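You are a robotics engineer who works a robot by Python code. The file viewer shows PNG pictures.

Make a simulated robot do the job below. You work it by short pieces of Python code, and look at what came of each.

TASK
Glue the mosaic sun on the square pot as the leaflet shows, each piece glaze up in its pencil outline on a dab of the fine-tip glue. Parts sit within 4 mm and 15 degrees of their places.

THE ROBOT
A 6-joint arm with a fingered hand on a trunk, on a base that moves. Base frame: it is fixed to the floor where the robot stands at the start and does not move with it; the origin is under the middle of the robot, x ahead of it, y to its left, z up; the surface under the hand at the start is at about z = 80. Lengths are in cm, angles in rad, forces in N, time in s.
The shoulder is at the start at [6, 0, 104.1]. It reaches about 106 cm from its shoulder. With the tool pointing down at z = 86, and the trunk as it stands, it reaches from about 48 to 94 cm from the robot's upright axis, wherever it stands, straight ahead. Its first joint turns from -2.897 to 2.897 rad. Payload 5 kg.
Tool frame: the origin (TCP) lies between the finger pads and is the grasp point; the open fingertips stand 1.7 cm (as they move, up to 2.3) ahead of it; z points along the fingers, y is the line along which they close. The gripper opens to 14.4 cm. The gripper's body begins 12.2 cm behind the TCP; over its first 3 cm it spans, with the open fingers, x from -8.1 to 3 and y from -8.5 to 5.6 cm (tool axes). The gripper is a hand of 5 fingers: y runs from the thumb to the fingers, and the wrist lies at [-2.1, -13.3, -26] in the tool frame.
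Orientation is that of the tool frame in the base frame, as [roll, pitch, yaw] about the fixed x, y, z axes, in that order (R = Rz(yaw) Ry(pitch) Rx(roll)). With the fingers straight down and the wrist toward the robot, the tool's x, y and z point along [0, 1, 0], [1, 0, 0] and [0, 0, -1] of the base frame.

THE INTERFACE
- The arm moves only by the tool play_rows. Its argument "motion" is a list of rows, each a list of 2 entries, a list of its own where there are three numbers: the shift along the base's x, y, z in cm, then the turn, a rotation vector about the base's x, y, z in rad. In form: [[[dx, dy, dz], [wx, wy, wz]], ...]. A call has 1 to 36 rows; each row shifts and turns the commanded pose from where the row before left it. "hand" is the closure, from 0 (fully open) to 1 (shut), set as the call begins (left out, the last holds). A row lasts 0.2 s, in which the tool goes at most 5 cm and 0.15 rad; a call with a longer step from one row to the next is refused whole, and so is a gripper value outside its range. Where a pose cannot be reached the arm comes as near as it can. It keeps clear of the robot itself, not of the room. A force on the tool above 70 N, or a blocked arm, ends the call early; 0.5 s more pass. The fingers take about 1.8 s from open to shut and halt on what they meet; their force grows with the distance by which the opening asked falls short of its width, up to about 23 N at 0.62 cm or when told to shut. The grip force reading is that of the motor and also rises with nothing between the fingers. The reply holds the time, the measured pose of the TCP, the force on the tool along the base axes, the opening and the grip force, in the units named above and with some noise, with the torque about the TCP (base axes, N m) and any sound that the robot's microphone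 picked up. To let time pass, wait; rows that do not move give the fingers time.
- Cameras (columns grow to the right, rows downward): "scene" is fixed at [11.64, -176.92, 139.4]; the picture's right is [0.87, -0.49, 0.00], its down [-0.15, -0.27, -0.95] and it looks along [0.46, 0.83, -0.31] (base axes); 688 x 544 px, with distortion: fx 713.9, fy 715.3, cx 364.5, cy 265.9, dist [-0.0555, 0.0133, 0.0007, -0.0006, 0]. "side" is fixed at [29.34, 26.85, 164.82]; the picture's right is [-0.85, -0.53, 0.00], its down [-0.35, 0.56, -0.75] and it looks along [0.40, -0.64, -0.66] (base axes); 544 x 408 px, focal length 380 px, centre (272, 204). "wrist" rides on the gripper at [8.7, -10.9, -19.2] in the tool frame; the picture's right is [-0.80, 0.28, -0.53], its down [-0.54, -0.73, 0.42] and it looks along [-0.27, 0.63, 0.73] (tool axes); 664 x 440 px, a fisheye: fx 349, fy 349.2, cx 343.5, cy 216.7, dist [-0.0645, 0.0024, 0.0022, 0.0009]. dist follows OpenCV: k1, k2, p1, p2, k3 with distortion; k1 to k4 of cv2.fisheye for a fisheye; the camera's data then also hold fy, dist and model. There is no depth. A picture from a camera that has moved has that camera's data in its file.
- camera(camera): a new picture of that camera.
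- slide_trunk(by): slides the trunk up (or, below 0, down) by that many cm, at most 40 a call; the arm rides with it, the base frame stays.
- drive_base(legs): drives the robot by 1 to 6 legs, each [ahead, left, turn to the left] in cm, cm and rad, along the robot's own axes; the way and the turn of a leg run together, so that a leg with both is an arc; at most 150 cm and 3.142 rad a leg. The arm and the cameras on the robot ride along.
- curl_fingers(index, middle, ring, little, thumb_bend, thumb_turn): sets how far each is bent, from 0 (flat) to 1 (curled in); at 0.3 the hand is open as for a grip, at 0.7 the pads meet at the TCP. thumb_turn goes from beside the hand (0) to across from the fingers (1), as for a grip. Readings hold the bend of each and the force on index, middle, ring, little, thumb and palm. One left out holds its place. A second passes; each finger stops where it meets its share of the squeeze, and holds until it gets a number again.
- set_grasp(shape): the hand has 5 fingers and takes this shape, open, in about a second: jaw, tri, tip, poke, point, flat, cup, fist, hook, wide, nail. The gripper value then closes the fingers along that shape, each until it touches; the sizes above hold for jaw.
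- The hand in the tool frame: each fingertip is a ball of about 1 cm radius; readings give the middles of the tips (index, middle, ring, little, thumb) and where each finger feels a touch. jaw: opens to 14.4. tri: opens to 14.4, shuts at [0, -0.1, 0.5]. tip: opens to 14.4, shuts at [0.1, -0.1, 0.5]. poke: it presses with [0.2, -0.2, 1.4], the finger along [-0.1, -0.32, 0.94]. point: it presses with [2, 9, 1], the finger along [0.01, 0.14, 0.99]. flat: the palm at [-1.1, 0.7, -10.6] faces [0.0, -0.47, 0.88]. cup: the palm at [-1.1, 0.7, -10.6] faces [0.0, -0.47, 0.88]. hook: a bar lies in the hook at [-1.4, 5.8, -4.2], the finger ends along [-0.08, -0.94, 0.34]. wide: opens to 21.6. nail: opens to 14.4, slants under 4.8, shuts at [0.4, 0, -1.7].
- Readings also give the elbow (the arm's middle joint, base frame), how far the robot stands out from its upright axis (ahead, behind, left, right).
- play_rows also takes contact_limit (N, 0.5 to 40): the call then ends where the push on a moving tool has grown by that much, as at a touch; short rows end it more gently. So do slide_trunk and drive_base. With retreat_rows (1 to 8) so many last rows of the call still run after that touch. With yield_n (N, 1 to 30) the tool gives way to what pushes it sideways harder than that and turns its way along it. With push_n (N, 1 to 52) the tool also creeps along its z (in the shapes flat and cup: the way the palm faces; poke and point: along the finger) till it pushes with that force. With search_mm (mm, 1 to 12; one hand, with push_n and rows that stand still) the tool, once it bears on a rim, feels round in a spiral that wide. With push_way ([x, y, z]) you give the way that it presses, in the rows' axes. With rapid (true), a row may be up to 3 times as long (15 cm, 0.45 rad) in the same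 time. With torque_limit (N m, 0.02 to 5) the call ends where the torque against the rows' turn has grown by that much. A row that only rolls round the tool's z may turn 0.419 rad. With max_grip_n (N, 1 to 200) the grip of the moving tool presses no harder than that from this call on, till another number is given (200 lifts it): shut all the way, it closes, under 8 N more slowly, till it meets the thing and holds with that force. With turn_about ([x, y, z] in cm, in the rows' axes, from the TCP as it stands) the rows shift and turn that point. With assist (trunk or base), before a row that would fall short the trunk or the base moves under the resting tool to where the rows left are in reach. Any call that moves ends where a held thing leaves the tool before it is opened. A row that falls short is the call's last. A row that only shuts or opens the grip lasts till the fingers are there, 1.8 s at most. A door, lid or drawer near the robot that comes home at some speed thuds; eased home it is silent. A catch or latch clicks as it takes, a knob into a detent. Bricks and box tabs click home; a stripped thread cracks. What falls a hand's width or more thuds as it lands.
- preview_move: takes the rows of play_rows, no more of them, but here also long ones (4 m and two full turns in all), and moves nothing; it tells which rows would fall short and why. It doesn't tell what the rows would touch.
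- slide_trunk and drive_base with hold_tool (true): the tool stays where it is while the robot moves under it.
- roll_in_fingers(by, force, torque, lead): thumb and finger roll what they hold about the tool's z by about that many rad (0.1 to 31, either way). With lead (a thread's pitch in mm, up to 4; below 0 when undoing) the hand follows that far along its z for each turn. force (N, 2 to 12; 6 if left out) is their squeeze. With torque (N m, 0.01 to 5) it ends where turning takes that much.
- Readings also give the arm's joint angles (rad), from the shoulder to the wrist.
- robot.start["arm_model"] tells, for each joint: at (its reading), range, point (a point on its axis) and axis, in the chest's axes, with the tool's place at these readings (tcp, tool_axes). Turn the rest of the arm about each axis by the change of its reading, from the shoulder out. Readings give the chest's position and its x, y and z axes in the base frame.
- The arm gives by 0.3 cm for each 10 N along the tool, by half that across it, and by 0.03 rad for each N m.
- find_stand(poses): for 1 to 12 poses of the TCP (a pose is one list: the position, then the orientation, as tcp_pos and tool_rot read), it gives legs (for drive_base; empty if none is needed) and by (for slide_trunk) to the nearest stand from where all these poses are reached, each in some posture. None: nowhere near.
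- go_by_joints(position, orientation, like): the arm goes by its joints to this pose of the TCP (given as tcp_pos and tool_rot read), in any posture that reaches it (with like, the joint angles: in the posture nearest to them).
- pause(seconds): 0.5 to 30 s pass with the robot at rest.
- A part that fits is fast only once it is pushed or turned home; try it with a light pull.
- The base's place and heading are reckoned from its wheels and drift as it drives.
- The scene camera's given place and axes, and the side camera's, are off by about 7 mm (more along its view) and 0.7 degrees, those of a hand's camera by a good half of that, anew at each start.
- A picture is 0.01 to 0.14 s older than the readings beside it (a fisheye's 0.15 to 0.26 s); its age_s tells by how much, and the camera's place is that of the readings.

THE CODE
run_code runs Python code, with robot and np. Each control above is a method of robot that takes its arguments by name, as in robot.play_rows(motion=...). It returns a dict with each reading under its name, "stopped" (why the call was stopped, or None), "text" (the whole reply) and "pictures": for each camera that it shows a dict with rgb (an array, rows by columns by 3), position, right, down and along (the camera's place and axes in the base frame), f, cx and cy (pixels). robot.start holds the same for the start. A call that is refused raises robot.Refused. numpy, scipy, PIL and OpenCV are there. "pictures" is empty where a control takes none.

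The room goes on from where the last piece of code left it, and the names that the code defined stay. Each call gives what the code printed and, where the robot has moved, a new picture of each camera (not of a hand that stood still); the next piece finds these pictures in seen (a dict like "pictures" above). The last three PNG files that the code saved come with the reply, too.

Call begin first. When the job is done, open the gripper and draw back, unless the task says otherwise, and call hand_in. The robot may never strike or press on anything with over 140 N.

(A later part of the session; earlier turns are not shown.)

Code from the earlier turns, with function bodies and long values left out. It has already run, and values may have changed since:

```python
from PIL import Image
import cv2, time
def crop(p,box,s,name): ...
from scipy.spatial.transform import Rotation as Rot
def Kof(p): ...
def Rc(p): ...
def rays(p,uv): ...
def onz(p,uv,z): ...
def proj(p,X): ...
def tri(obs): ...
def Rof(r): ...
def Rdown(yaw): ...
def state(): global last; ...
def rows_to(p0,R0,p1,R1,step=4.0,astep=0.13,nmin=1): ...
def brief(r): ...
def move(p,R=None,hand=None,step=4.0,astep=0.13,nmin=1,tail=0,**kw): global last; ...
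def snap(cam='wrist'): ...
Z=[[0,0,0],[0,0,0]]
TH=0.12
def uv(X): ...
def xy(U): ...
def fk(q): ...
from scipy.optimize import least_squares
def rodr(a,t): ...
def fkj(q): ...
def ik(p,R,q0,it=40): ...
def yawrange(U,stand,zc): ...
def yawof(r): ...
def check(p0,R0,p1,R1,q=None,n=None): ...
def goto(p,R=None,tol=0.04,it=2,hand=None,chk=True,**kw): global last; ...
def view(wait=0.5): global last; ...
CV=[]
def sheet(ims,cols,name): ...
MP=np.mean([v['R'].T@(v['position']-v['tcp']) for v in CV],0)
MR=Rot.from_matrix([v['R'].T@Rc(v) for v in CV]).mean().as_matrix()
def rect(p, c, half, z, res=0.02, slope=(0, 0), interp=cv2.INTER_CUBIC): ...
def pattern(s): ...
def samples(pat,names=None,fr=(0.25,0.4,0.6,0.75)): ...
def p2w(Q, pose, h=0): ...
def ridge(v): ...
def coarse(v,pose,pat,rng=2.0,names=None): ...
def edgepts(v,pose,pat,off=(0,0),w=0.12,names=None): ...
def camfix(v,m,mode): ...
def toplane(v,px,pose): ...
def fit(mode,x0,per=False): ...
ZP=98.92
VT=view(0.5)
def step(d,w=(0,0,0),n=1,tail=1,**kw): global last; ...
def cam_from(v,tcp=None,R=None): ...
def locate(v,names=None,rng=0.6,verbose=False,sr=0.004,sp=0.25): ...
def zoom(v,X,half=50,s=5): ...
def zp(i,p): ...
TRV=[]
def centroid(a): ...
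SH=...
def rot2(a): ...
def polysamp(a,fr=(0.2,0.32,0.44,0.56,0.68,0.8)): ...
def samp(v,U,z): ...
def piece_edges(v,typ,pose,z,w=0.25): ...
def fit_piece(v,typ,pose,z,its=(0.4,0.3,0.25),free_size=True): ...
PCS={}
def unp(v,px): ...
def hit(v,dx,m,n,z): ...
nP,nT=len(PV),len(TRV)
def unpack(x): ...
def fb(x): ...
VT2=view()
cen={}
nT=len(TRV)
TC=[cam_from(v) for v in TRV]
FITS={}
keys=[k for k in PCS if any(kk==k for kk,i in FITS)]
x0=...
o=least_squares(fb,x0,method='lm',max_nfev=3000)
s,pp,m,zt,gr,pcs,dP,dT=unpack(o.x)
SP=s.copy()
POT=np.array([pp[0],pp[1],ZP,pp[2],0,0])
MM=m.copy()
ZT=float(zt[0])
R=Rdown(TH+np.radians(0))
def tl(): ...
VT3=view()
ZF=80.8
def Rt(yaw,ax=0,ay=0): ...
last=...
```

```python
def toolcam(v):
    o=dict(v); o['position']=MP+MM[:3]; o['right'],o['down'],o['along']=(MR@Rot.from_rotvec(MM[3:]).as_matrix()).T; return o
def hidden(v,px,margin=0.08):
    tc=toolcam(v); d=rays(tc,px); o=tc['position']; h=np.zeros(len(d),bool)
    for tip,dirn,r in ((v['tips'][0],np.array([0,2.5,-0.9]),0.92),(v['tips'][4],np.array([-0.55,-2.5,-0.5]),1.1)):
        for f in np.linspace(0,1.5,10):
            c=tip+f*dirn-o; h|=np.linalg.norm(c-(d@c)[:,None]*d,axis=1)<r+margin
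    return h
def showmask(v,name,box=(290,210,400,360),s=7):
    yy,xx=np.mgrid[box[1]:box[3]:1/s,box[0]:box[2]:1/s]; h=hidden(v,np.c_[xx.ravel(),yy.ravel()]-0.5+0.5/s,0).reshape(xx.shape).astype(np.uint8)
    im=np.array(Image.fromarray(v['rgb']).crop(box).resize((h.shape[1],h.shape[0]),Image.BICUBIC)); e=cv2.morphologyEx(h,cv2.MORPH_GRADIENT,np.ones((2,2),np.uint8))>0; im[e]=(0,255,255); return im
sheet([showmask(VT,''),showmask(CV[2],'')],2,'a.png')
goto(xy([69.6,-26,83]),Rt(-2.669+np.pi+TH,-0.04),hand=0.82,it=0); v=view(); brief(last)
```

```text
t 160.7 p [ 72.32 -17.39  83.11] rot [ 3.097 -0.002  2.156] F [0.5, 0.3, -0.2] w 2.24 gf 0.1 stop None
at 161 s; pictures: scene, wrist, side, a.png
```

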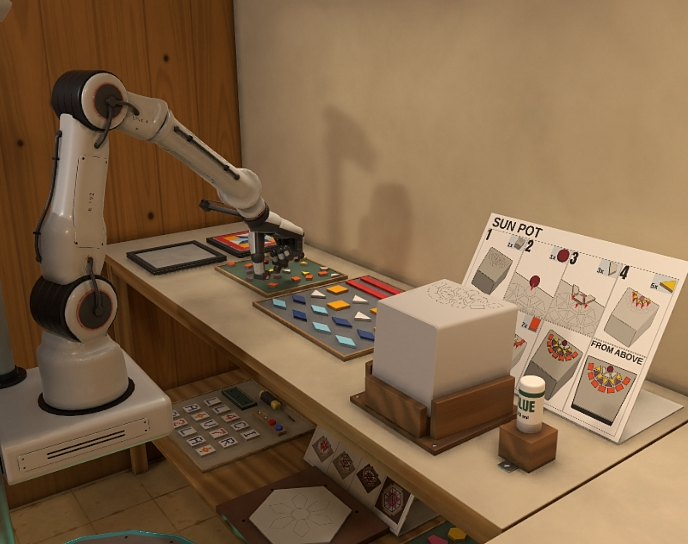

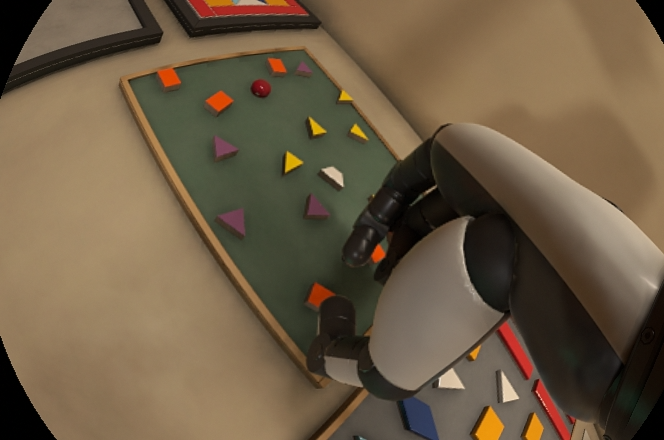

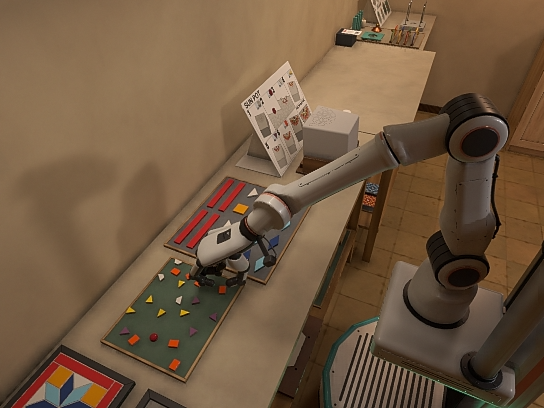

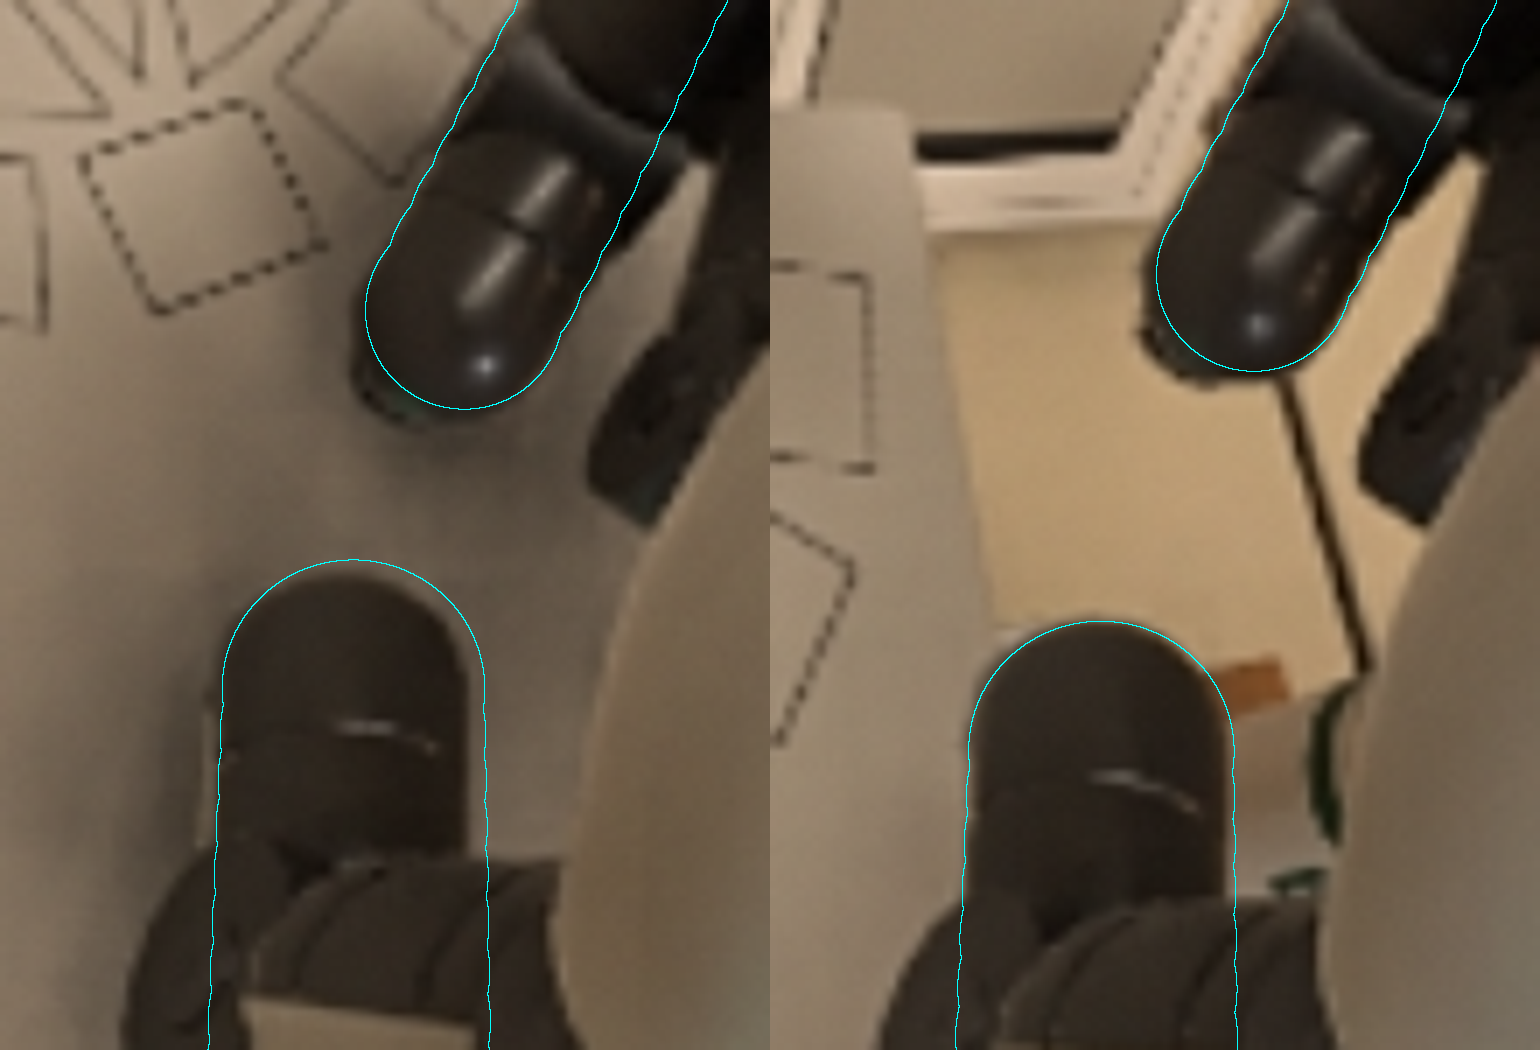

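```python
def hidden(v,px,margin=0.1):
    tc=toolcam(v); d=rays(tc,px); o=tc['position']; h=np.zeros(len(d),bool)
    balls=[(v['tips'][0]+np.array([0.1,-0.3,0.7]),0.55)]
    for tip,dirn,r in ((v['tips'][0],np.array([0,2.5,-0.9]),0.95),(v['tips'][4],np.array([-0.55,-2.5,-0.5]),1.08)):
        balls+=[(tip+f*dirn,r) for f in np.linspace(0,1.5,10)]
    for c,r in balls:
        c=c-o; h|=np.linalg.norm(c-(d@c)[:,None]*d,axis=1)<r+margin
    # thumb's big link and the rest of the hand
    poly=np.array([(300,380),(305,335),(368,333),(372,300),(380,262),(360,215),(430,120),(664,100),(664,440),(400,440)],np.float32)
    h|=np.array([cv2.pointPolygonTest(poly,(float(a),float(b)),False)>0 for a,b in px])
    return h
def fit_piece(v,typ,pose,z,its=(0.35,0.25,0.2),grow=None,mask=True):
    Q,N,E=polysamp(SH[typ]); pose=np.array(pose,float); g=0
    for w in its:
        Rm=rot2(pose[2]); Qi=np.vstack([Q*0.3,Q*0.6])@Rm.T+pose[:2]
        vis=~hidden(v,proj(v,xy(np.c_[Qi,np.full(len(Qi),z)])),0.15)
        if vis.sum()<3: return None
        top=np.median(samp(v,Qi[vis],z),0)
        Qw=Q@Rm.T+pose[:2]; Nw=N@Rm.T; t=np.linspace(-w,w,21)
        C=samp(v,Qw[:,None]+t[None,:,None]*Nw[:,None],z)
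        out=np.zeros(len(Q)); ok=np.zeros(len(Q),bool); nt=np.linalg.norm(top)
        for i in range(len(Q)):
            ref=C[i,:3].mean(0); nr=np.linalg.norm(ref)
            if nr<0.55*nt or ref@top/nr/nt<0.985: continue
            d=np.linalg.norm(C[i]-ref,axis=1); j=np.argmax(d>max(14,0.16*nr))
            if j==0: continue
            hi=d[j:j+int(round(0.13/(t[1]-t[0])))+1].max(); th=hi/2; j=np.argmax(d>th)
            if j==0: continue
            out[i]=t[j-1]+(t[j]-t[j-1])*(th-d[j-1])/(d[j]-d[j-1]); ok[i]=True
        U=Qw+out[:,None]*Nw; px=proj(v,xy(np.c_[U,np.full(len(U),z)]))
        ok&=(px[:,0]>3)&(px[:,0]<660)&(px[:,1]>3)&(px[:,1]<436)&(C.sum(2).min(1)>0)
        if mask: ok&=~hidden(v,px)
        if ok.sum()<5: return None
        p0=pose.copy(); g0=GROW[typ]
        def f(x): return np.r_[(((U[ok]-x[:2])@rot2(x[2])-Q[ok])*N[ok]).sum(1)-x[3],0.03*(x[:3]-p0),(x[3]-g0)*3]
        o=least_squares(f,np.r_[pose,g0],loss='soft_l1',f_scale=0.02); pose=o.x[:3]; g=o.x[3]
    return dict(pose=pose,grow=g,rms=np.sqrt(np.mean(o.fun[:-4]**2)),frac=ok.mean(),px=px,ok=ok,top=top,ne=len(set(E[ok])))
GROW={'W':-0.005,'Y':-0.02,'P':0.0,'O':-0.045,'R':0}
def overlay(v,polys,z,box=(295,225,395,325),s=7,pts=None):
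    im=np.array(Image.fromarray(v['rgb']).crop(box).resize(((box[2]-box[0])*s,(box[3]-box[1])*s),Image.BICUBIC))
    im=(255*(im/255.)**0.75).astype(np.uint8)
    for pl in polys:
        col=(0,255,255)
        if isinstance(pl,tuple): pl,zz,col=pl
        else: zz=z
        px=(proj(v,xy(np.c_[pl,np.full(len(pl),zz)]))+0.5-box[:2])*s
        cv2.polylines(im,[np.round(px*16).astype(np.int32)],True,col,1,cv2.LINE_AA,4)
    if pts is not None:
        for p in (pts+0.5-box[:2])*s: cv2.circle(im,(int(p[0]),int(p[1])),2,(0,255,0),-1)
    return im
def ppoly(typ,pose): return SH[typ]@rot2(pose[2]).T+pose[:2]
def locate_tray(v,skip=()):
    c=cam_from(v); obs=[]
    for k,pc in PCS.items():
        if k in skip or pc['t']=='R' or pc.get('gone'): continue
        if np.linalg.norm(xy(np.r_[pc['pose'][:2],ZT])-c['position'])>36: continue
        r=fit_piece(c,pc['t'],pc['pose'],ZT,its=(0.3,0.2))
        if r and r['frac']>0.75 and r['rms']<0.03 and np.linalg.norm(r['pose'][:2]-pc['pose'][:2])<0.35:
            obs.append((unp(v,proj(c,xy(np.r_[r['pose'][:2],ZT]))),pc['pose'][:2]))
    dx=np.zeros(6)
    if obs:
        n=np.vstack([a for a,b in obs]); B=np.array([b for a,b in obs])
        dx=least_squares(lambda x:np.r_[((hit(v,x,MM,n,ZT)-B)/0.03).ravel(),x[:3]/0.07,x[3:]/0.0015],dx,loss='soft_l1').x
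    c=cam_from(v,v['tcp']+dx[:3],Rot.from_rotvec(dx[3:]).as_matrix()@v['R']); c['dx']=dx; c['n']=len(obs); return c
GP=np.array([0.35,0,-0.6])   # point between the nails, tool frame
def gp(c): return c['tcp']+c['R']@GP
k='o_g'; pc=PCS[k]; Rg=Rt(pc['pose'][2]+np.pi+TH,-0.04)
tgt=xy(np.r_[pc['pose'][:2],ZF+1.0])
move(tgt-Rg@GP,Rg,hand=0.83)
ims=[]
for zz in (1.0,0.3,0.3,0.3):
    c=locate_tray(view(),[k]); r=fit_piece(c,pc['t'],pc['pose'],ZT); ims.append(overlay(c,[ppoly(pc['t'],r['pose'])],ZT,pts=r['px'][r['ok']]))
    tgt=xy(np.r_[r['pose'][:2],ZF+zz]); e=tgt-gp(c); print(c['dx'],c['n'],r['pose'],r['frac'],'err',e)
    step(e,Rot.from_matrix(Rg@c['R'].T).as_rotvec()*0.7,n=2)
c=locate_tray(view(),[k]); print(tgt-gp(c)); tl()
sheet(ims,2,'a.png')
```

```text
[ 0.067 -0.037  0.038  0.001  0.002 -0.003] 7 [ 69.522 -26.033  -2.684] 0.7916666666666666 err [-0.013 -0.003 -0.049]
[-0.028 -0.001  0.178  0.002  0.001 -0.002] 7 [ 69.592 -26.031  -2.67 ] 0.7916666666666666 err [-0.011  0.    -0.668]
[ 0.054 -0.011  0.09   0.001  0.002 -0.001] 7 [ 69.523 -26.014  -2.668] 0.9166666666666666 err [-0.033 -0.039  0.11 ]
[-0.075  0.027  0.029  0.001  0.002 -0.   ] 7 [ 69.538 -26.026  -2.677] 0.875 err [-0.036 -0.038 -0.009]
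[ 0.018  0.047 -0.02 ]
[ 72.35 -17.78  80.47] [3.101 0.    2.164] [0.08, 0.13, 0.25] ff 0.1 0.0 touch None tips [0.38, 2.25, -1.6] [0.25, -2.42, -1.68] w 2.52 g 0.0
at 167 s; pictures: scene, wrist, side, a.png
```

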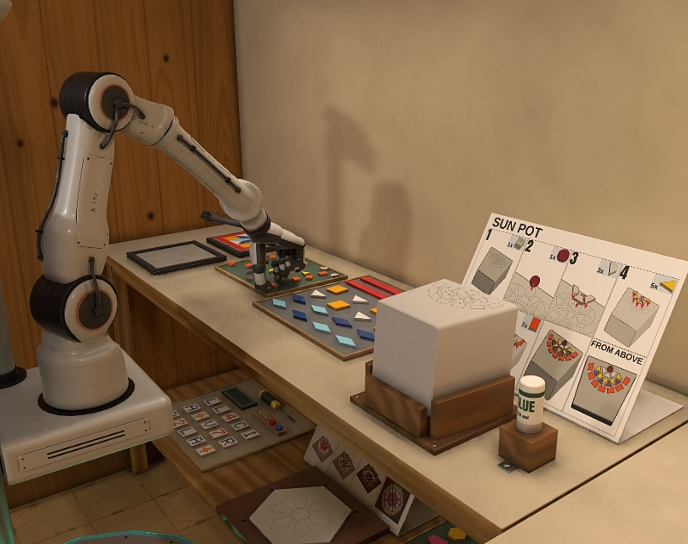

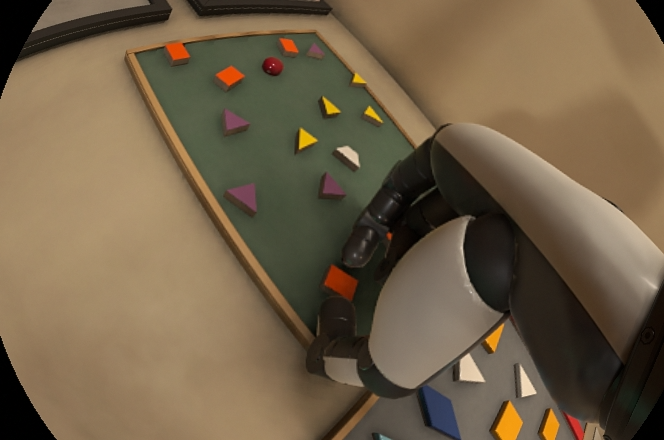

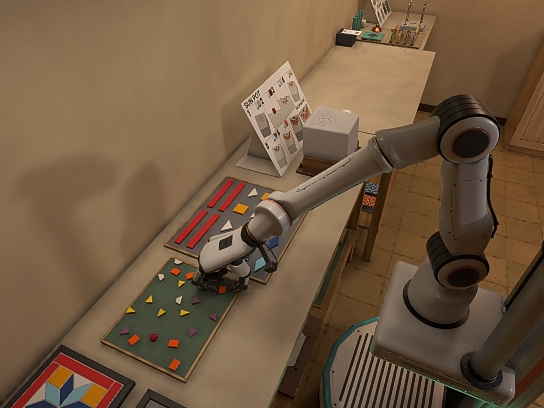

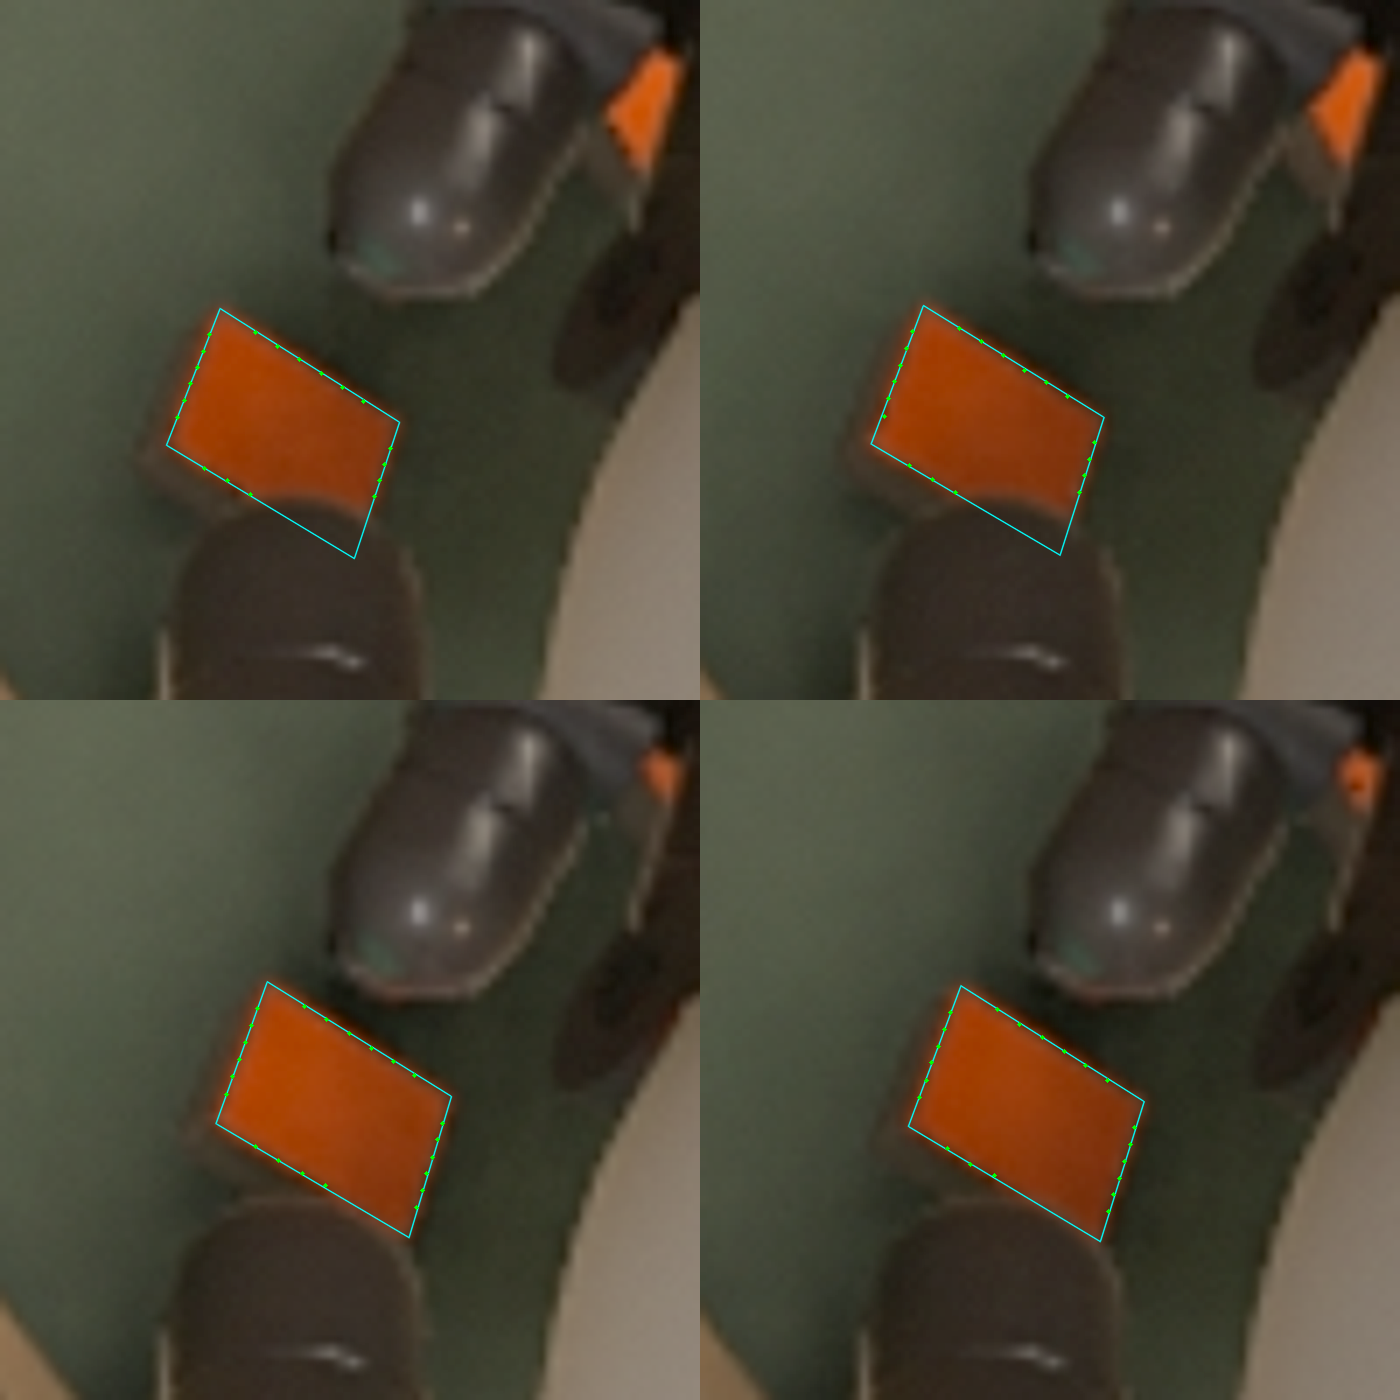

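```python
ims=[]
last=robot.play_rows(motion=[Z]*3,hand=1.0,max_grip_n=4); tl(); print(last['stopped'],last['clock'])
c=locate_tray(view(),[k]); tl(); r=fit_piece(c,pc['t'],pc['pose'],ZT); ims.append(overlay(c,[ppoly(pc['t'],r['pose'])],ZT,pts=r['px'][r['ok']])); print(r['pose'],r['frac'])
def intool(c,pose,z):
    p=c['R'].T@(xy(np.r_[pose[:2],z])-c['tcp']); d=c['R'].T@xy([np.cos(pose[2]),np.sin(pose[2]),0]); return np.r_[p,np.arctan2(d[1],d[0])]
print(intool(c,r['pose'],ZT)); z0=c['tcp'][2]
step((0,0,1.0),n=3); tl()
c=locate_tray(view(),[k]); zz=ZT+c['tcp'][2]-z0; r=fit_piece(c,pc['t'],pc['pose'],zz); ims.append(overlay(c,[ppoly(pc['t'],r['pose'])],zz,pts=r['px'][r['ok']])); print(r['pose'],r['frac'],intool(c,r['pose'],zz))
sheet(ims,2,'a.png')
```

```text
[ 72.35 -17.79  80.51] [3.101 0.    2.164] [-0.08, 0.07, 0.54] ff 2.9 3.1 touch [[-0.16, 0.54, -0.8], [-0.04, -0.97, -0.83]] tips [0.44, 1.41, -1.65] [0.38, -1.77, -1.82] w 1.0 g 4.0
None 168.5
[ 72.35 -17.79  80.5 ] [3.101 0.    2.164] [-0.03, 0.12, 1.06] ff 3.1 3.0 touch [[-0.01, 0.56, -0.83], [-0.05, -0.95, -0.81]] tips [0.44, 1.41, -1.65] [0.38, -1.77, -1.82] w 1.0 g 4.3
[ 69.365 -26.076  -2.686] 0.4166666666666667
[ 0.422 -0.122 -0.893 -1.554]
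[ 72.37 -17.65  81.49] [3.098 0.01  2.166] None ff 2.6 2.7 touch [[-0.27, 0.61, -0.78], [-0.2, -1.0, -0.79]] tips [0.44, 1.41, -1.65] [0.38, -1.77, -1.82] w 0.98 g 4.1
[ 69.374 -26.     -2.651] 0.4166666666666667 [ 0.476 -0.146 -0.898 -1.588]
at 171 s; pictures: scene, wrist, side, a.png
```

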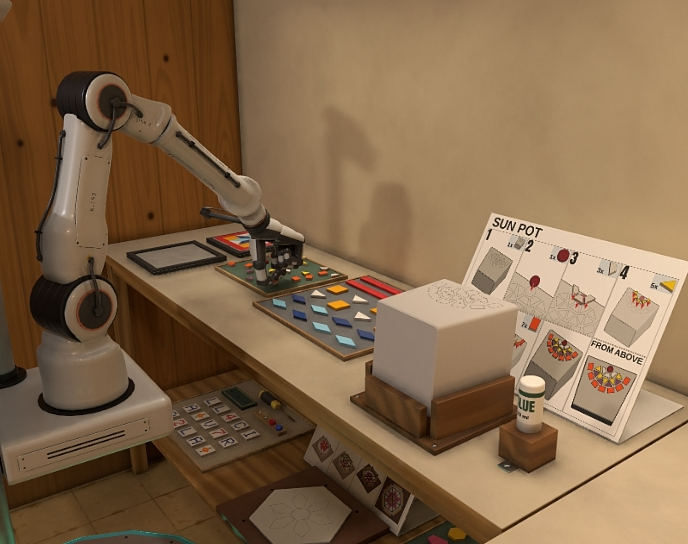

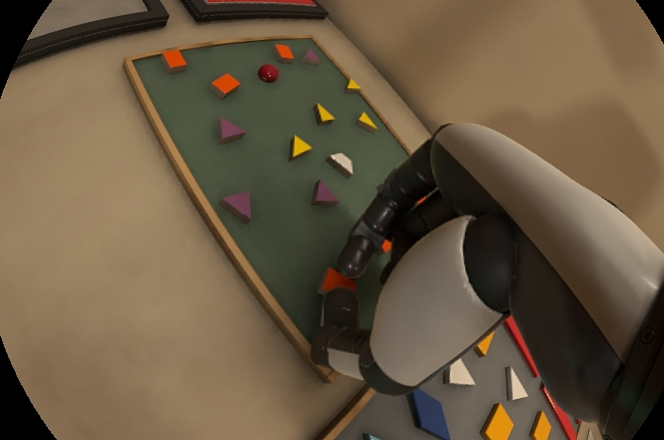

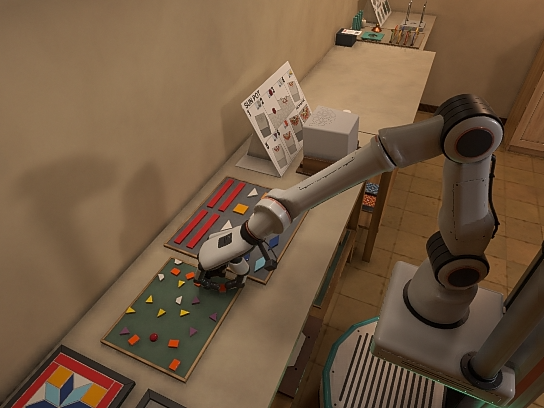

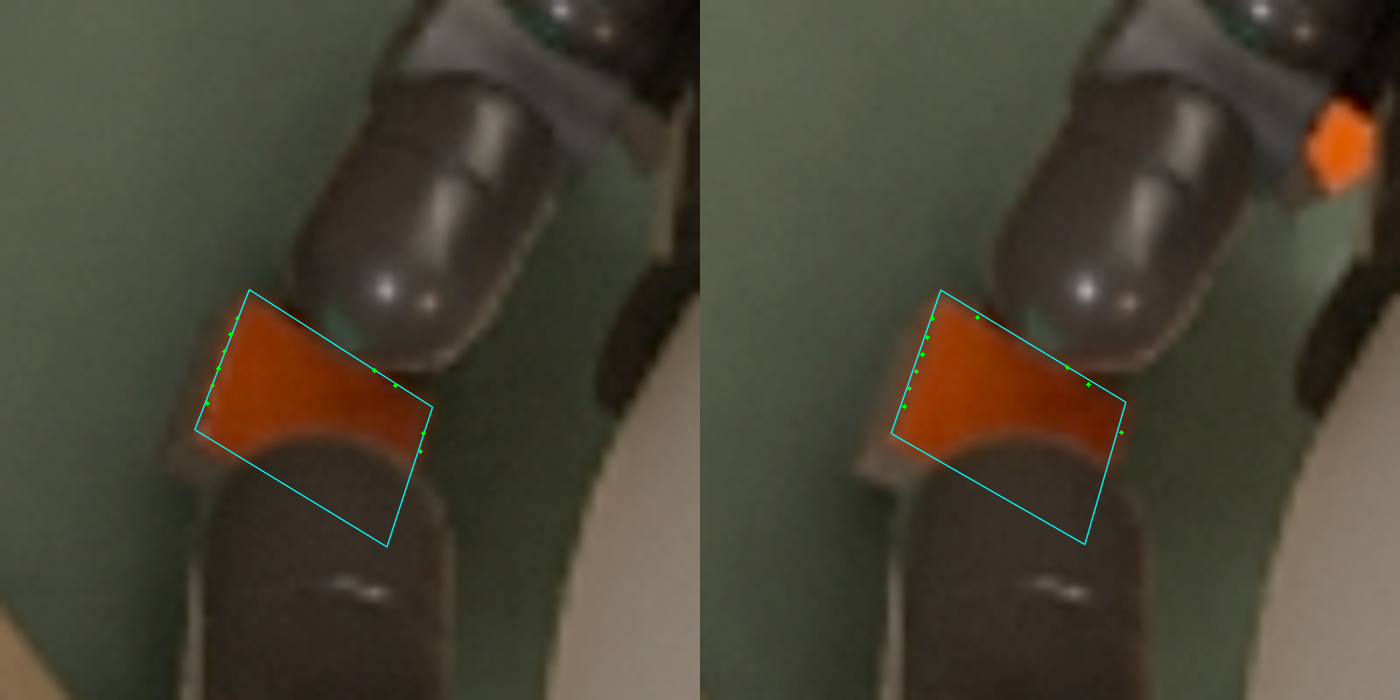

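```python
step((0,0,-0.75),n=3)
c=locate_tray(view(),[k]); zz=ZT+c['tcp'][2]-z0; r=fit_piece(c,pc['t'],r['pose'],zz); print('before',r['pose'],zz-ZT,intool(c,r['pose'],zz)); tl()
ims=[overlay(c,[ppoly(pc['t'],r['pose'])],zz,pts=r['px'][r['ok']])]
last=robot.play_rows(motion=[Z]*3,hand=1-1.7/14.4); tl()
c=locate_tray(view(),[k]); r2=fit_piece(c,pc['t'],r['pose'],ZT); print('after',r2['pose'],intool(c,r2['pose'],ZT)); ims.append(overlay(c,[ppoly(pc['t'],r2['pose'])],ZT,pts=r2['px'][r2['ok']]))
step((0,0,2.5),n=3); step(-3*c['R'][:,0],n=2)
c=locate_tray(view(),[k]); r2=fit_piece(c,pc['t'],r['pose'],ZT); print('after',r2['pose'],r2['frac']); pc['pose']=r2['pose']
sheet(ims,2,'a.png')
```

```text
before [ 69.309 -26.009  -2.645] 0.21073258145042928 [ 0.438 -0.183 -0.899 -1.594]
[ 72.29 -17.79  80.71] [3.099 0.007 2.166] [0.0, -0.08, 0.06] ff 2.6 2.7 touch [[-0.25, 0.51, -0.84], [-0.27, -1.1, -0.79]] tips [0.44, 1.41, -1.65] [0.38, -1.77, -1.82] w 0.98 g 4.4
[ 72.3  -17.79  80.71] [3.099 0.007 2.166] [0.07, 0.08, 0.22] ff 0.0 0.0 touch None tips [0.39, 2.03, -1.57] [0.3, -1.99, -1.81] w 1.77 g 0.0
after [ 69.407 -26.07   -2.656] [ 0.349 -0.132 -0.675 -1.583]
after [ 69.388 -26.078  -2.651] 1.0
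at 176 s; pictures: scene, wrist, side, a.png
```

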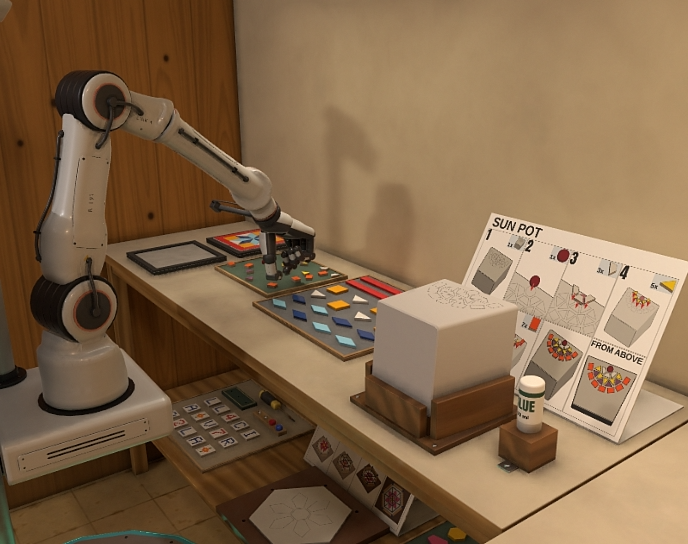

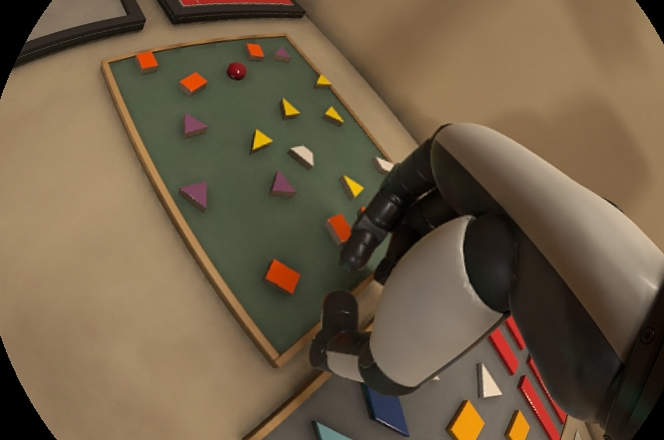

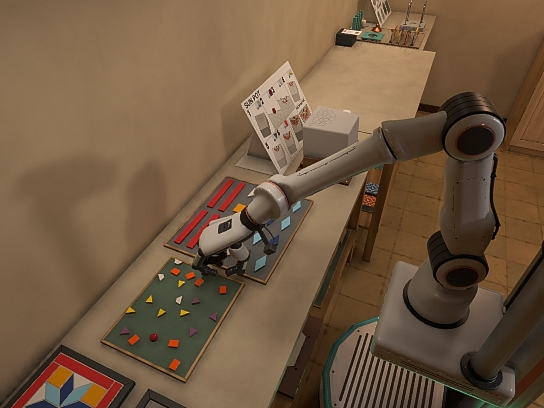

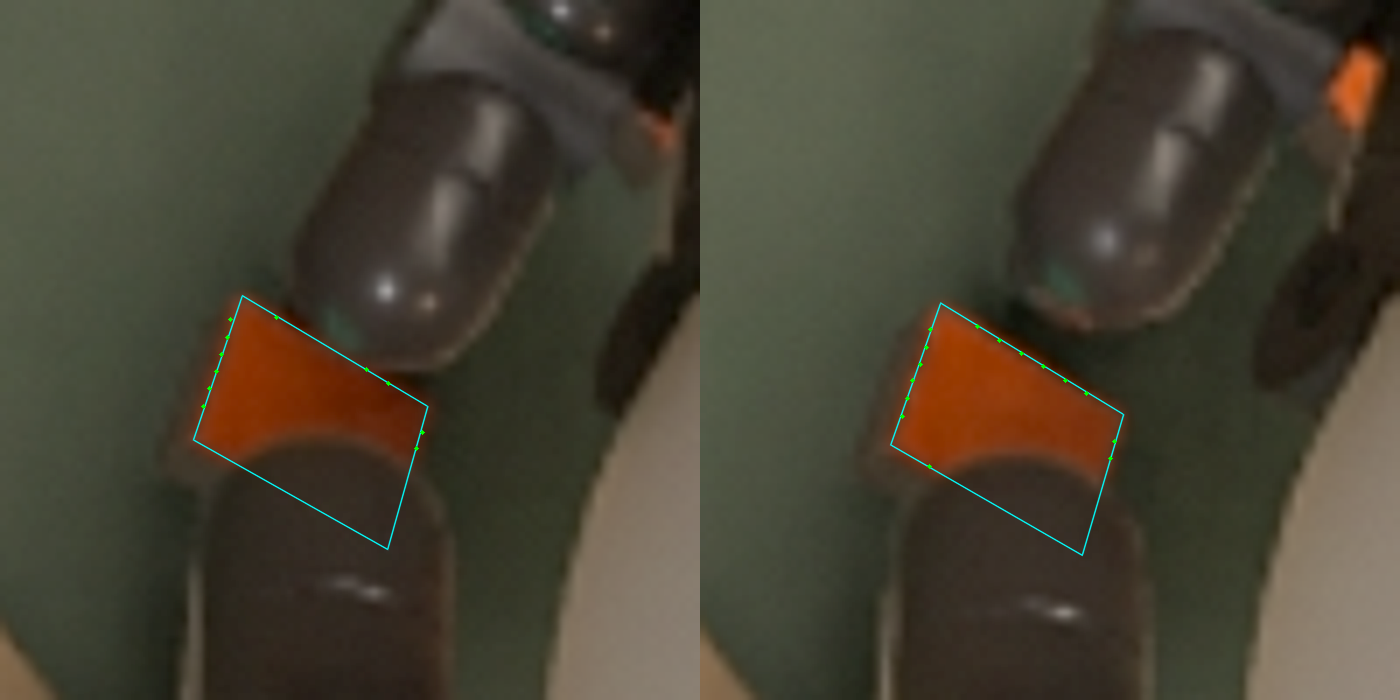

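```python
def polysamp(a,fr=None):
    b=np.roll(a,-1,0); d=b-a; L=np.linalg.norm(d,axis=1); n=np.c_[d[:,1],-d[:,0]]/L[:,None]
    if len(a)>8: return a+0.5*d,n,np.arange(len(a))
    Q=[];N=[];E=[]
    for i in range(len(a)):
        m=int(L[i]/0.13); f=np.linspace(0.22/L[i],1-0.22/L[i],m)
        Q.append(a[i]+f[:,None]*d[i]);N.append(np.tile(n[i],(m,1)));E+=[i]*m
    return np.vstack(Q),np.vstack(N),np.array(E)
GP=np.array([0.35,-0.15,-0.6]); AXT=-0.04
def wrap(a): return (a+np.pi)%(2*np.pi)-np.pi
def hw(w): return float(np.clip(1-w/14.4,0,1))
LOGI=[]
def gripspec(typ,ga):
    # ga: direction of tool y in the piece's frame
    d=np.array([np.cos(ga),np.sin(ga)]); n=np.array([-d[1],d[0]]); a=SH[typ]@d; b=SH[typ]@n
    L=a.max()-a.min(); lat=0.
    if typ in 'YP':
        i=np.abs(a).argmax(); lat=b[i]
    return d*(a.max()+a.min())/2+n*lat, L
def fitany(c,typ,pose,z):
    return fit_red(c,pose,z) if typ=='R' else fit_piece(c,typ,pose,z)
def approach_piece(k,ga,zg=0.3,extra=0.6,lat=0.0,along=0.0,ztop=None):
    pc=PCS[k]; typ=pc['t']; gc,L=gripspec(typ,ga); ims=[]
    def target(pose,zz):
        Rg=Rt(pose[2]+ga+TH,AXT); t=xy(np.r_[pose[:2]+rot2(pose[2])@gc,ZF+zz]); t[:2]+=(Rg@np.array([lat,along,0]))[:2]; return t,Rg
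    t,Rg=target(pc['pose'],3.0)
    goto(t-Rg@GP,Rg,it=0,hand=hw(L+extra))
    t,Rg=target(pc['pose'],1.1); move(t-Rg@GP,Rg,nmin=2)
    for i,zz in enumerate((zg,zg,zg,zg,zg)):
        c=locate_tray(view(),[k]); r=fitany(c,typ,pc['pose'],ZT)
        pose=pc['pose']
        if r is not None and r['frac']>0.45: pose=r['pose']
        t,Rg=target(pose,zz); e=t-gp(c)
        if i==0 and np.linalg.norm(e[:2])>0.2:
            step(np.r_[e[:2],0]); e[:2]=0
        if i>0 and np.linalg.norm(e[:2])<0.07 and abs(e[2])<0.05: break
        if i==4: break
        step(e*(1 if i==0 else 0.8),Rot.from_matrix(Rg@c['R'].T).as_rotvec()*0.7,n=3 if i==0 else 1)
        if max(last['finger forces'])>1.0: print('finger touches'); tl(); break
    pc['pose']=pose
    print('approach',k,'it',i,'err',e,'frac',None if r is None else round(r['frac'],2),'n',c['n'])
    LOGI.append(overlay(c,[ppoly(typ,pose)],ZT,pts=None if r is None else r['px'][r['ok']]))
    return c
HOLD=None
def held_pose(c):
    p=c['tcp']+c['R']@HOLD['p']; d=uv(c['R']@np.array([np.cos(HOLD['a']),np.sin(HOLD['a']),0])); U=uv(p)
    return np.array([U[0],U[1],np.arctan2(d[1],d[0])]),U[2]
def refit_held(c,upd=True):
    pose,z=held_pose(c); r=fitany(c,HOLD['t'],pose,z)
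    if r is None: print('no fit'); LOGI.append(overlay(c,[ppoly(HOLD['t'],pose)],z)); return None
    it=intool(c,r['pose'],z)
    if upd: HOLD['p']=it[:3]; HOLD['a']=it[3]
    LOGI.append(overlay(c,[ppoly(HOLD['t'],r['pose'])],z,pts=r['px'][r['ok']]))
    print('held',it,'frac',round(r['frac'],2),'rms',round(r['rms'],3),'edges',r['ne']); return r
def close_on(k,c,grip=4):
    global last,HOLD
    pc=PCS[k]; it=intool(c,pc['pose'],ZT); HOLD=dict(k=k,t=pc['t'],p=it[:3],a=it[3]); print('before',it)
    last=robot.play_rows(motion=[Z]*3,hand=1.0,max_grip_n=grip); tl()
    c=locate_tray(view(),[k]); refit_held(c)
    step((0,0,1.2),n=3); tl(); c=cam_from(view()); refit_held(c); pc['gone']=True
def show(cols=3,name='a.png'):
    global LOGI
    if LOGI: sheet(LOGI[-9:],min(cols,len(LOGI)),name)
    LOGI=[]
c=approach_piece('y_e',np.pi); close_on('y_e',c); show()
```

```text
code29:25: RuntimeWarning: invalid value encountered in scalar divide
  if nr<0.55*nt or ref@top/nr/nt<0.985: continue
approach y_e it 4 err [ 0.059  0.005 -0.014] frac 0.96 n 3
before [ 0.327  0.268 -0.916 -1.583]
[76.13 -7.27 80.62] [ 3.103 -0.005  2.146] [-0.19, 0.16, 0.81] ff 3.6 3.4 touch [[0.14, 0.95, -0.89], [0.42, -1.14, -1.04]] tips [0.37, 1.7, -1.64] [0.24, -1.92, -1.8] w 1.55 g 4.4
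held [ 0.405  0.22  -0.917 -1.563] frac 0.49 rms 0.008 edges 3
[76.14 -7.4  81.74] [ 3.103 -0.003  2.146] None ff 1.9 1.8 touch [[0.56, 0.99, -0.72], [0.57, -1.16, -0.74]] tips [0.46, 1.64, -1.61] [0.24, -1.92, -1.8] w 1.37 g 3.0
held [ 0.572  0.124 -0.92  -1.458] frac 0.51 rms 0.012 edges 3
at 187 s; pictures: scene, wrist, side
```

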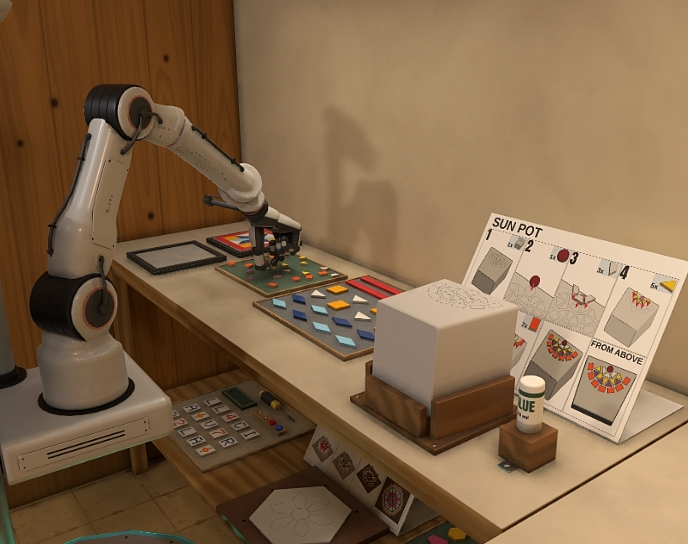

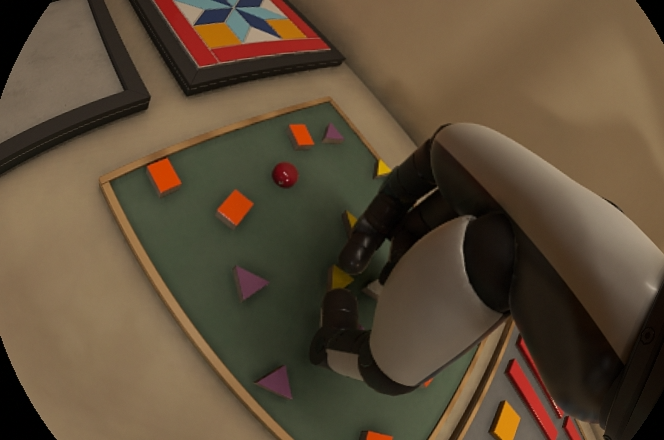

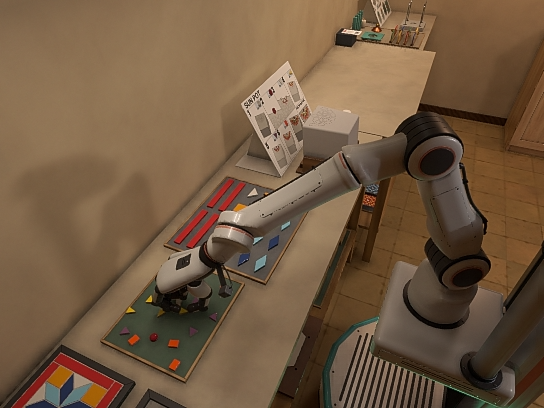

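```python
import os
print(os.getcwd(), [(f,os.path.getmtime(f)) for f in os.listdir('.') if f.endswith('.png')][-6:])
os.system('cp a.png b.png')
for i in range(3):
    last=robot.pause(seconds=1.5); tl()
c=cam_from(view()); refit_held(c)
S=snap('scene'); px=proj(S,c['tcp'])[0]; crop(S,(int(px[0])-30,int(px[1])-25,int(px[0])+30,int(px[1])+25),12,'c.png')
sheet(LOGI,1,'d.png'); LOGI=[]
```

```text
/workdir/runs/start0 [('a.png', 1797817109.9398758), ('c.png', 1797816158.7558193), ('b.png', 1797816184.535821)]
[76.15 -7.38 81.73] [ 3.103 -0.003  2.146] [-0.38, 0.16, -0.23] ff 1.9 1.8 touch [[0.49, 1.01, -0.68], [0.62, -1.17, -0.69]] tips [0.46, 1.64, -1.61] [0.24, -1.92, -1.8] w 1.37 g 2.8
[76.15 -7.38 81.73] [ 3.103 -0.003  2.146] [0.0, -0.01, 0.01] ff 2.2 2.1 touch [[0.52, 1.16, -0.63], [0.58, -1.05, -0.66]] tips [0.4, 1.74, -1.56] [0.32, -1.79, -1.75] w 1.22 g 3.0
[76.15 -7.38 81.73] [ 3.103 -0.003  2.146] [0.02, -0.04, -0.05] ff 2.2 2.1 touch [[0.54, 1.07, -0.65], [0.6, -1.1, -0.69]] tips [0.4, 1.74, -1.56] [0.32, -1.79, -1.75] w 1.22 g 3.0
held [ 0.582  0.109 -0.921 -1.5  ] frac 0.47 rms 0.016 edges 3
at 192 s; pictures: scene, wrist, side, c.png, d.png
```

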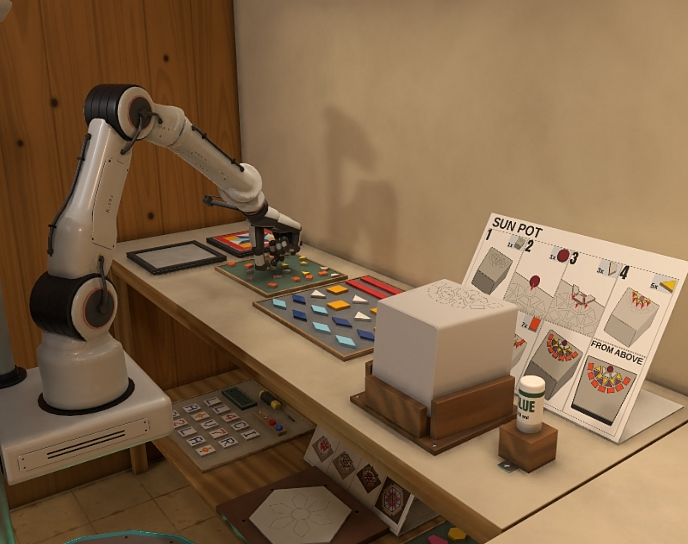

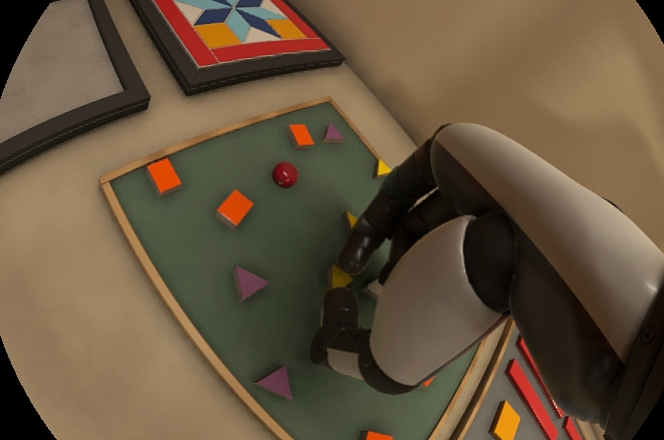

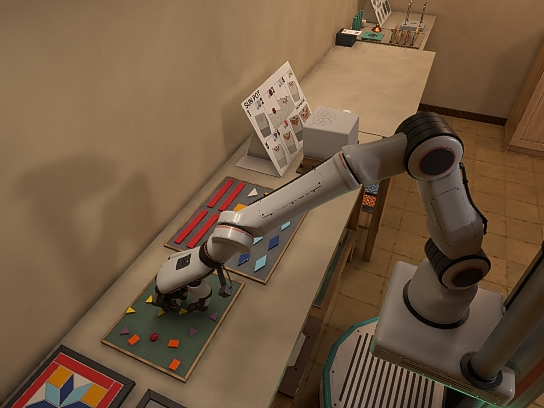

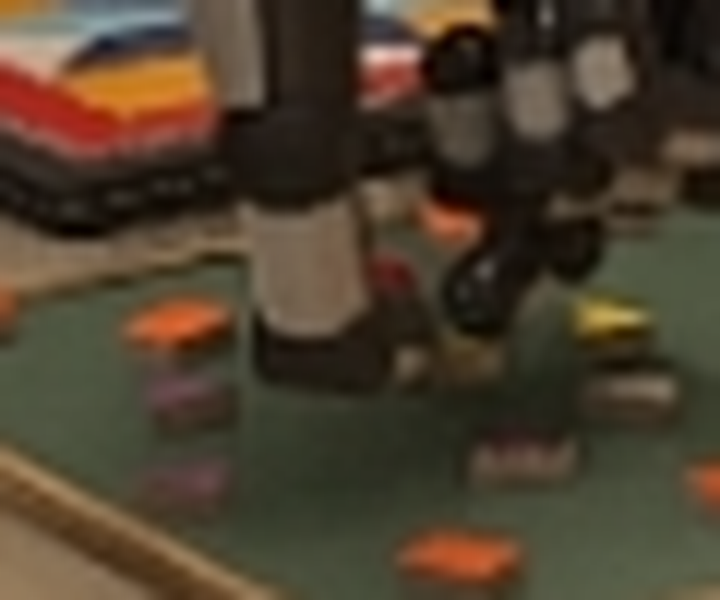

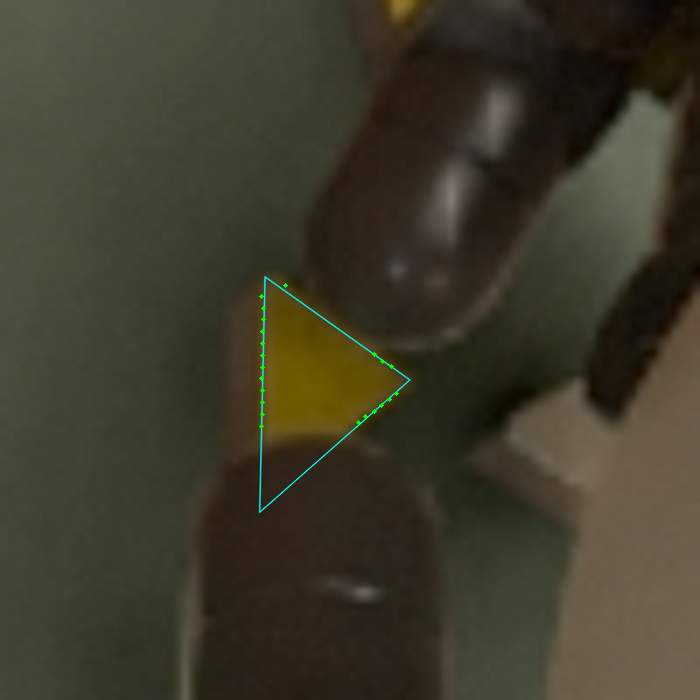

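```python
def sheet(ims,cols,name):
    ims=list(ims)
    while len(ims)%cols: ims.append(np.zeros_like(ims[0]))
    im=Image.fromarray(np.vstack([np.hstack(ims[i:i+cols]) for i in range(0,len(ims),cols)]))
    f=min(1,1600/max(im.size))
    if f<1: im=im.resize((int(im.width*f),int(im.height*f)),Image.LANCZOS)
    im.save(name)
step((0,0,0.5))
rows=[[[4,0,0],[0,0,0.13]],[[-4,0,0],[0,0,-0.13]],[[0,4,0],[0,0,0]],[[0,-4,0],[0,0,0]],[[0,0,3],[0,0,0]],[[0,0,-3],[0,0,0]]]*2
last=robot.play_rows(motion=rows); tl(); print(last['stopped'])
c=cam_from(view()); refit_held(c)
step((0,0,-1.0),n=2)
last=robot.play_rows(motion=[[[0,0,-0.05],[0,0,0]]]*25,contact_limit=0.8); tl(); print(last['stopped'])
c=locate_tray(view(),['y_e']); tl(); pose,z=held_pose(c); print(pose,z-ZT,c['dx'],c['n'])
r=fit_piece(c,'Y',pose,ZT); print(r['pose'],intool(c,r['pose'],ZT)); LOGI.append(overlay(c,[ppoly('Y',r['pose'])],ZT))
last=robot.play_rows(motion=[Z]*3,hand=hw(2.3)); tl()
c=locate_tray(view(),['y_e']); r=fit_piece(c,'Y',r['pose'],ZT); print(r['pose'],intool(c,r['pose'],ZT)); LOGI.append(overlay(c,[ppoly('Y',r['pose'])],ZT))
PCS['y_e']['pose']=r['pose']; PCS['y_e']['gone']=False
step((0,0,2),n=2)
show()
```

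```text
[76.17 -7.19 82.2 ] [ 3.109 -0.006  2.14 ] None ff 3.4 3.4 touch [[0.48, 0.95, -0.65], [0.61, -1.18, -0.71]] tips [0.38, 1.52, -1.53] [0.3, -1.91, -1.69] w 1.11 g 2.7
None
held [ 0.591  0.056 -0.922 -1.451] frac 0.47 rms 0.019 edges 3
[76.14 -7.15 80.75] [ 3.109 -0.004  2.142] None ff 3.5 3.4 touch [[0.43, 0.98, -0.62], [0.56, -1.15, -0.67]] tips [0.38, 1.52, -1.53] [0.33, -1.96, -1.72] w 1.12 g 3.8
stopped in row 8: the force on the tool changed by as much as was asked; the commanded pose now lies on the row's line, as far along as the tool got
[76.14 -7.14 80.75] [ 3.109 -0.004  2.142] [0.14, -0.25, 0.47] ff 3.6 3.3 touch [[0.55, 0.96, -0.55], [0.59, -1.26, -0.68]] tips [0.38, 1.52, -1.53] [0.33, -1.96, -1.72] w 1.12 g 2.8
[ 74.538 -15.743  -2.811] 0.305500403038522 [ 0.042 -0.074  0.074  0.    -0.    -0.   ] 4
[ 74.761 -15.804  -2.777] [ 0.437  0.219 -0.612 -1.485]
[76.14 -7.16 80.76] [ 3.107 -0.005  2.143] [-0.04, 0.1, -0.22] ff 0.0 0.0 touch None tips [0.31, 2.2, -1.6] [0.31, -2.26, -1.78] w 2.39 g 0.1
[ 74.778 -15.759  -2.822] [ 0.48   0.241 -0.641 -1.438]
at 203 s; pictures: scene, wrist, side, a.png
```

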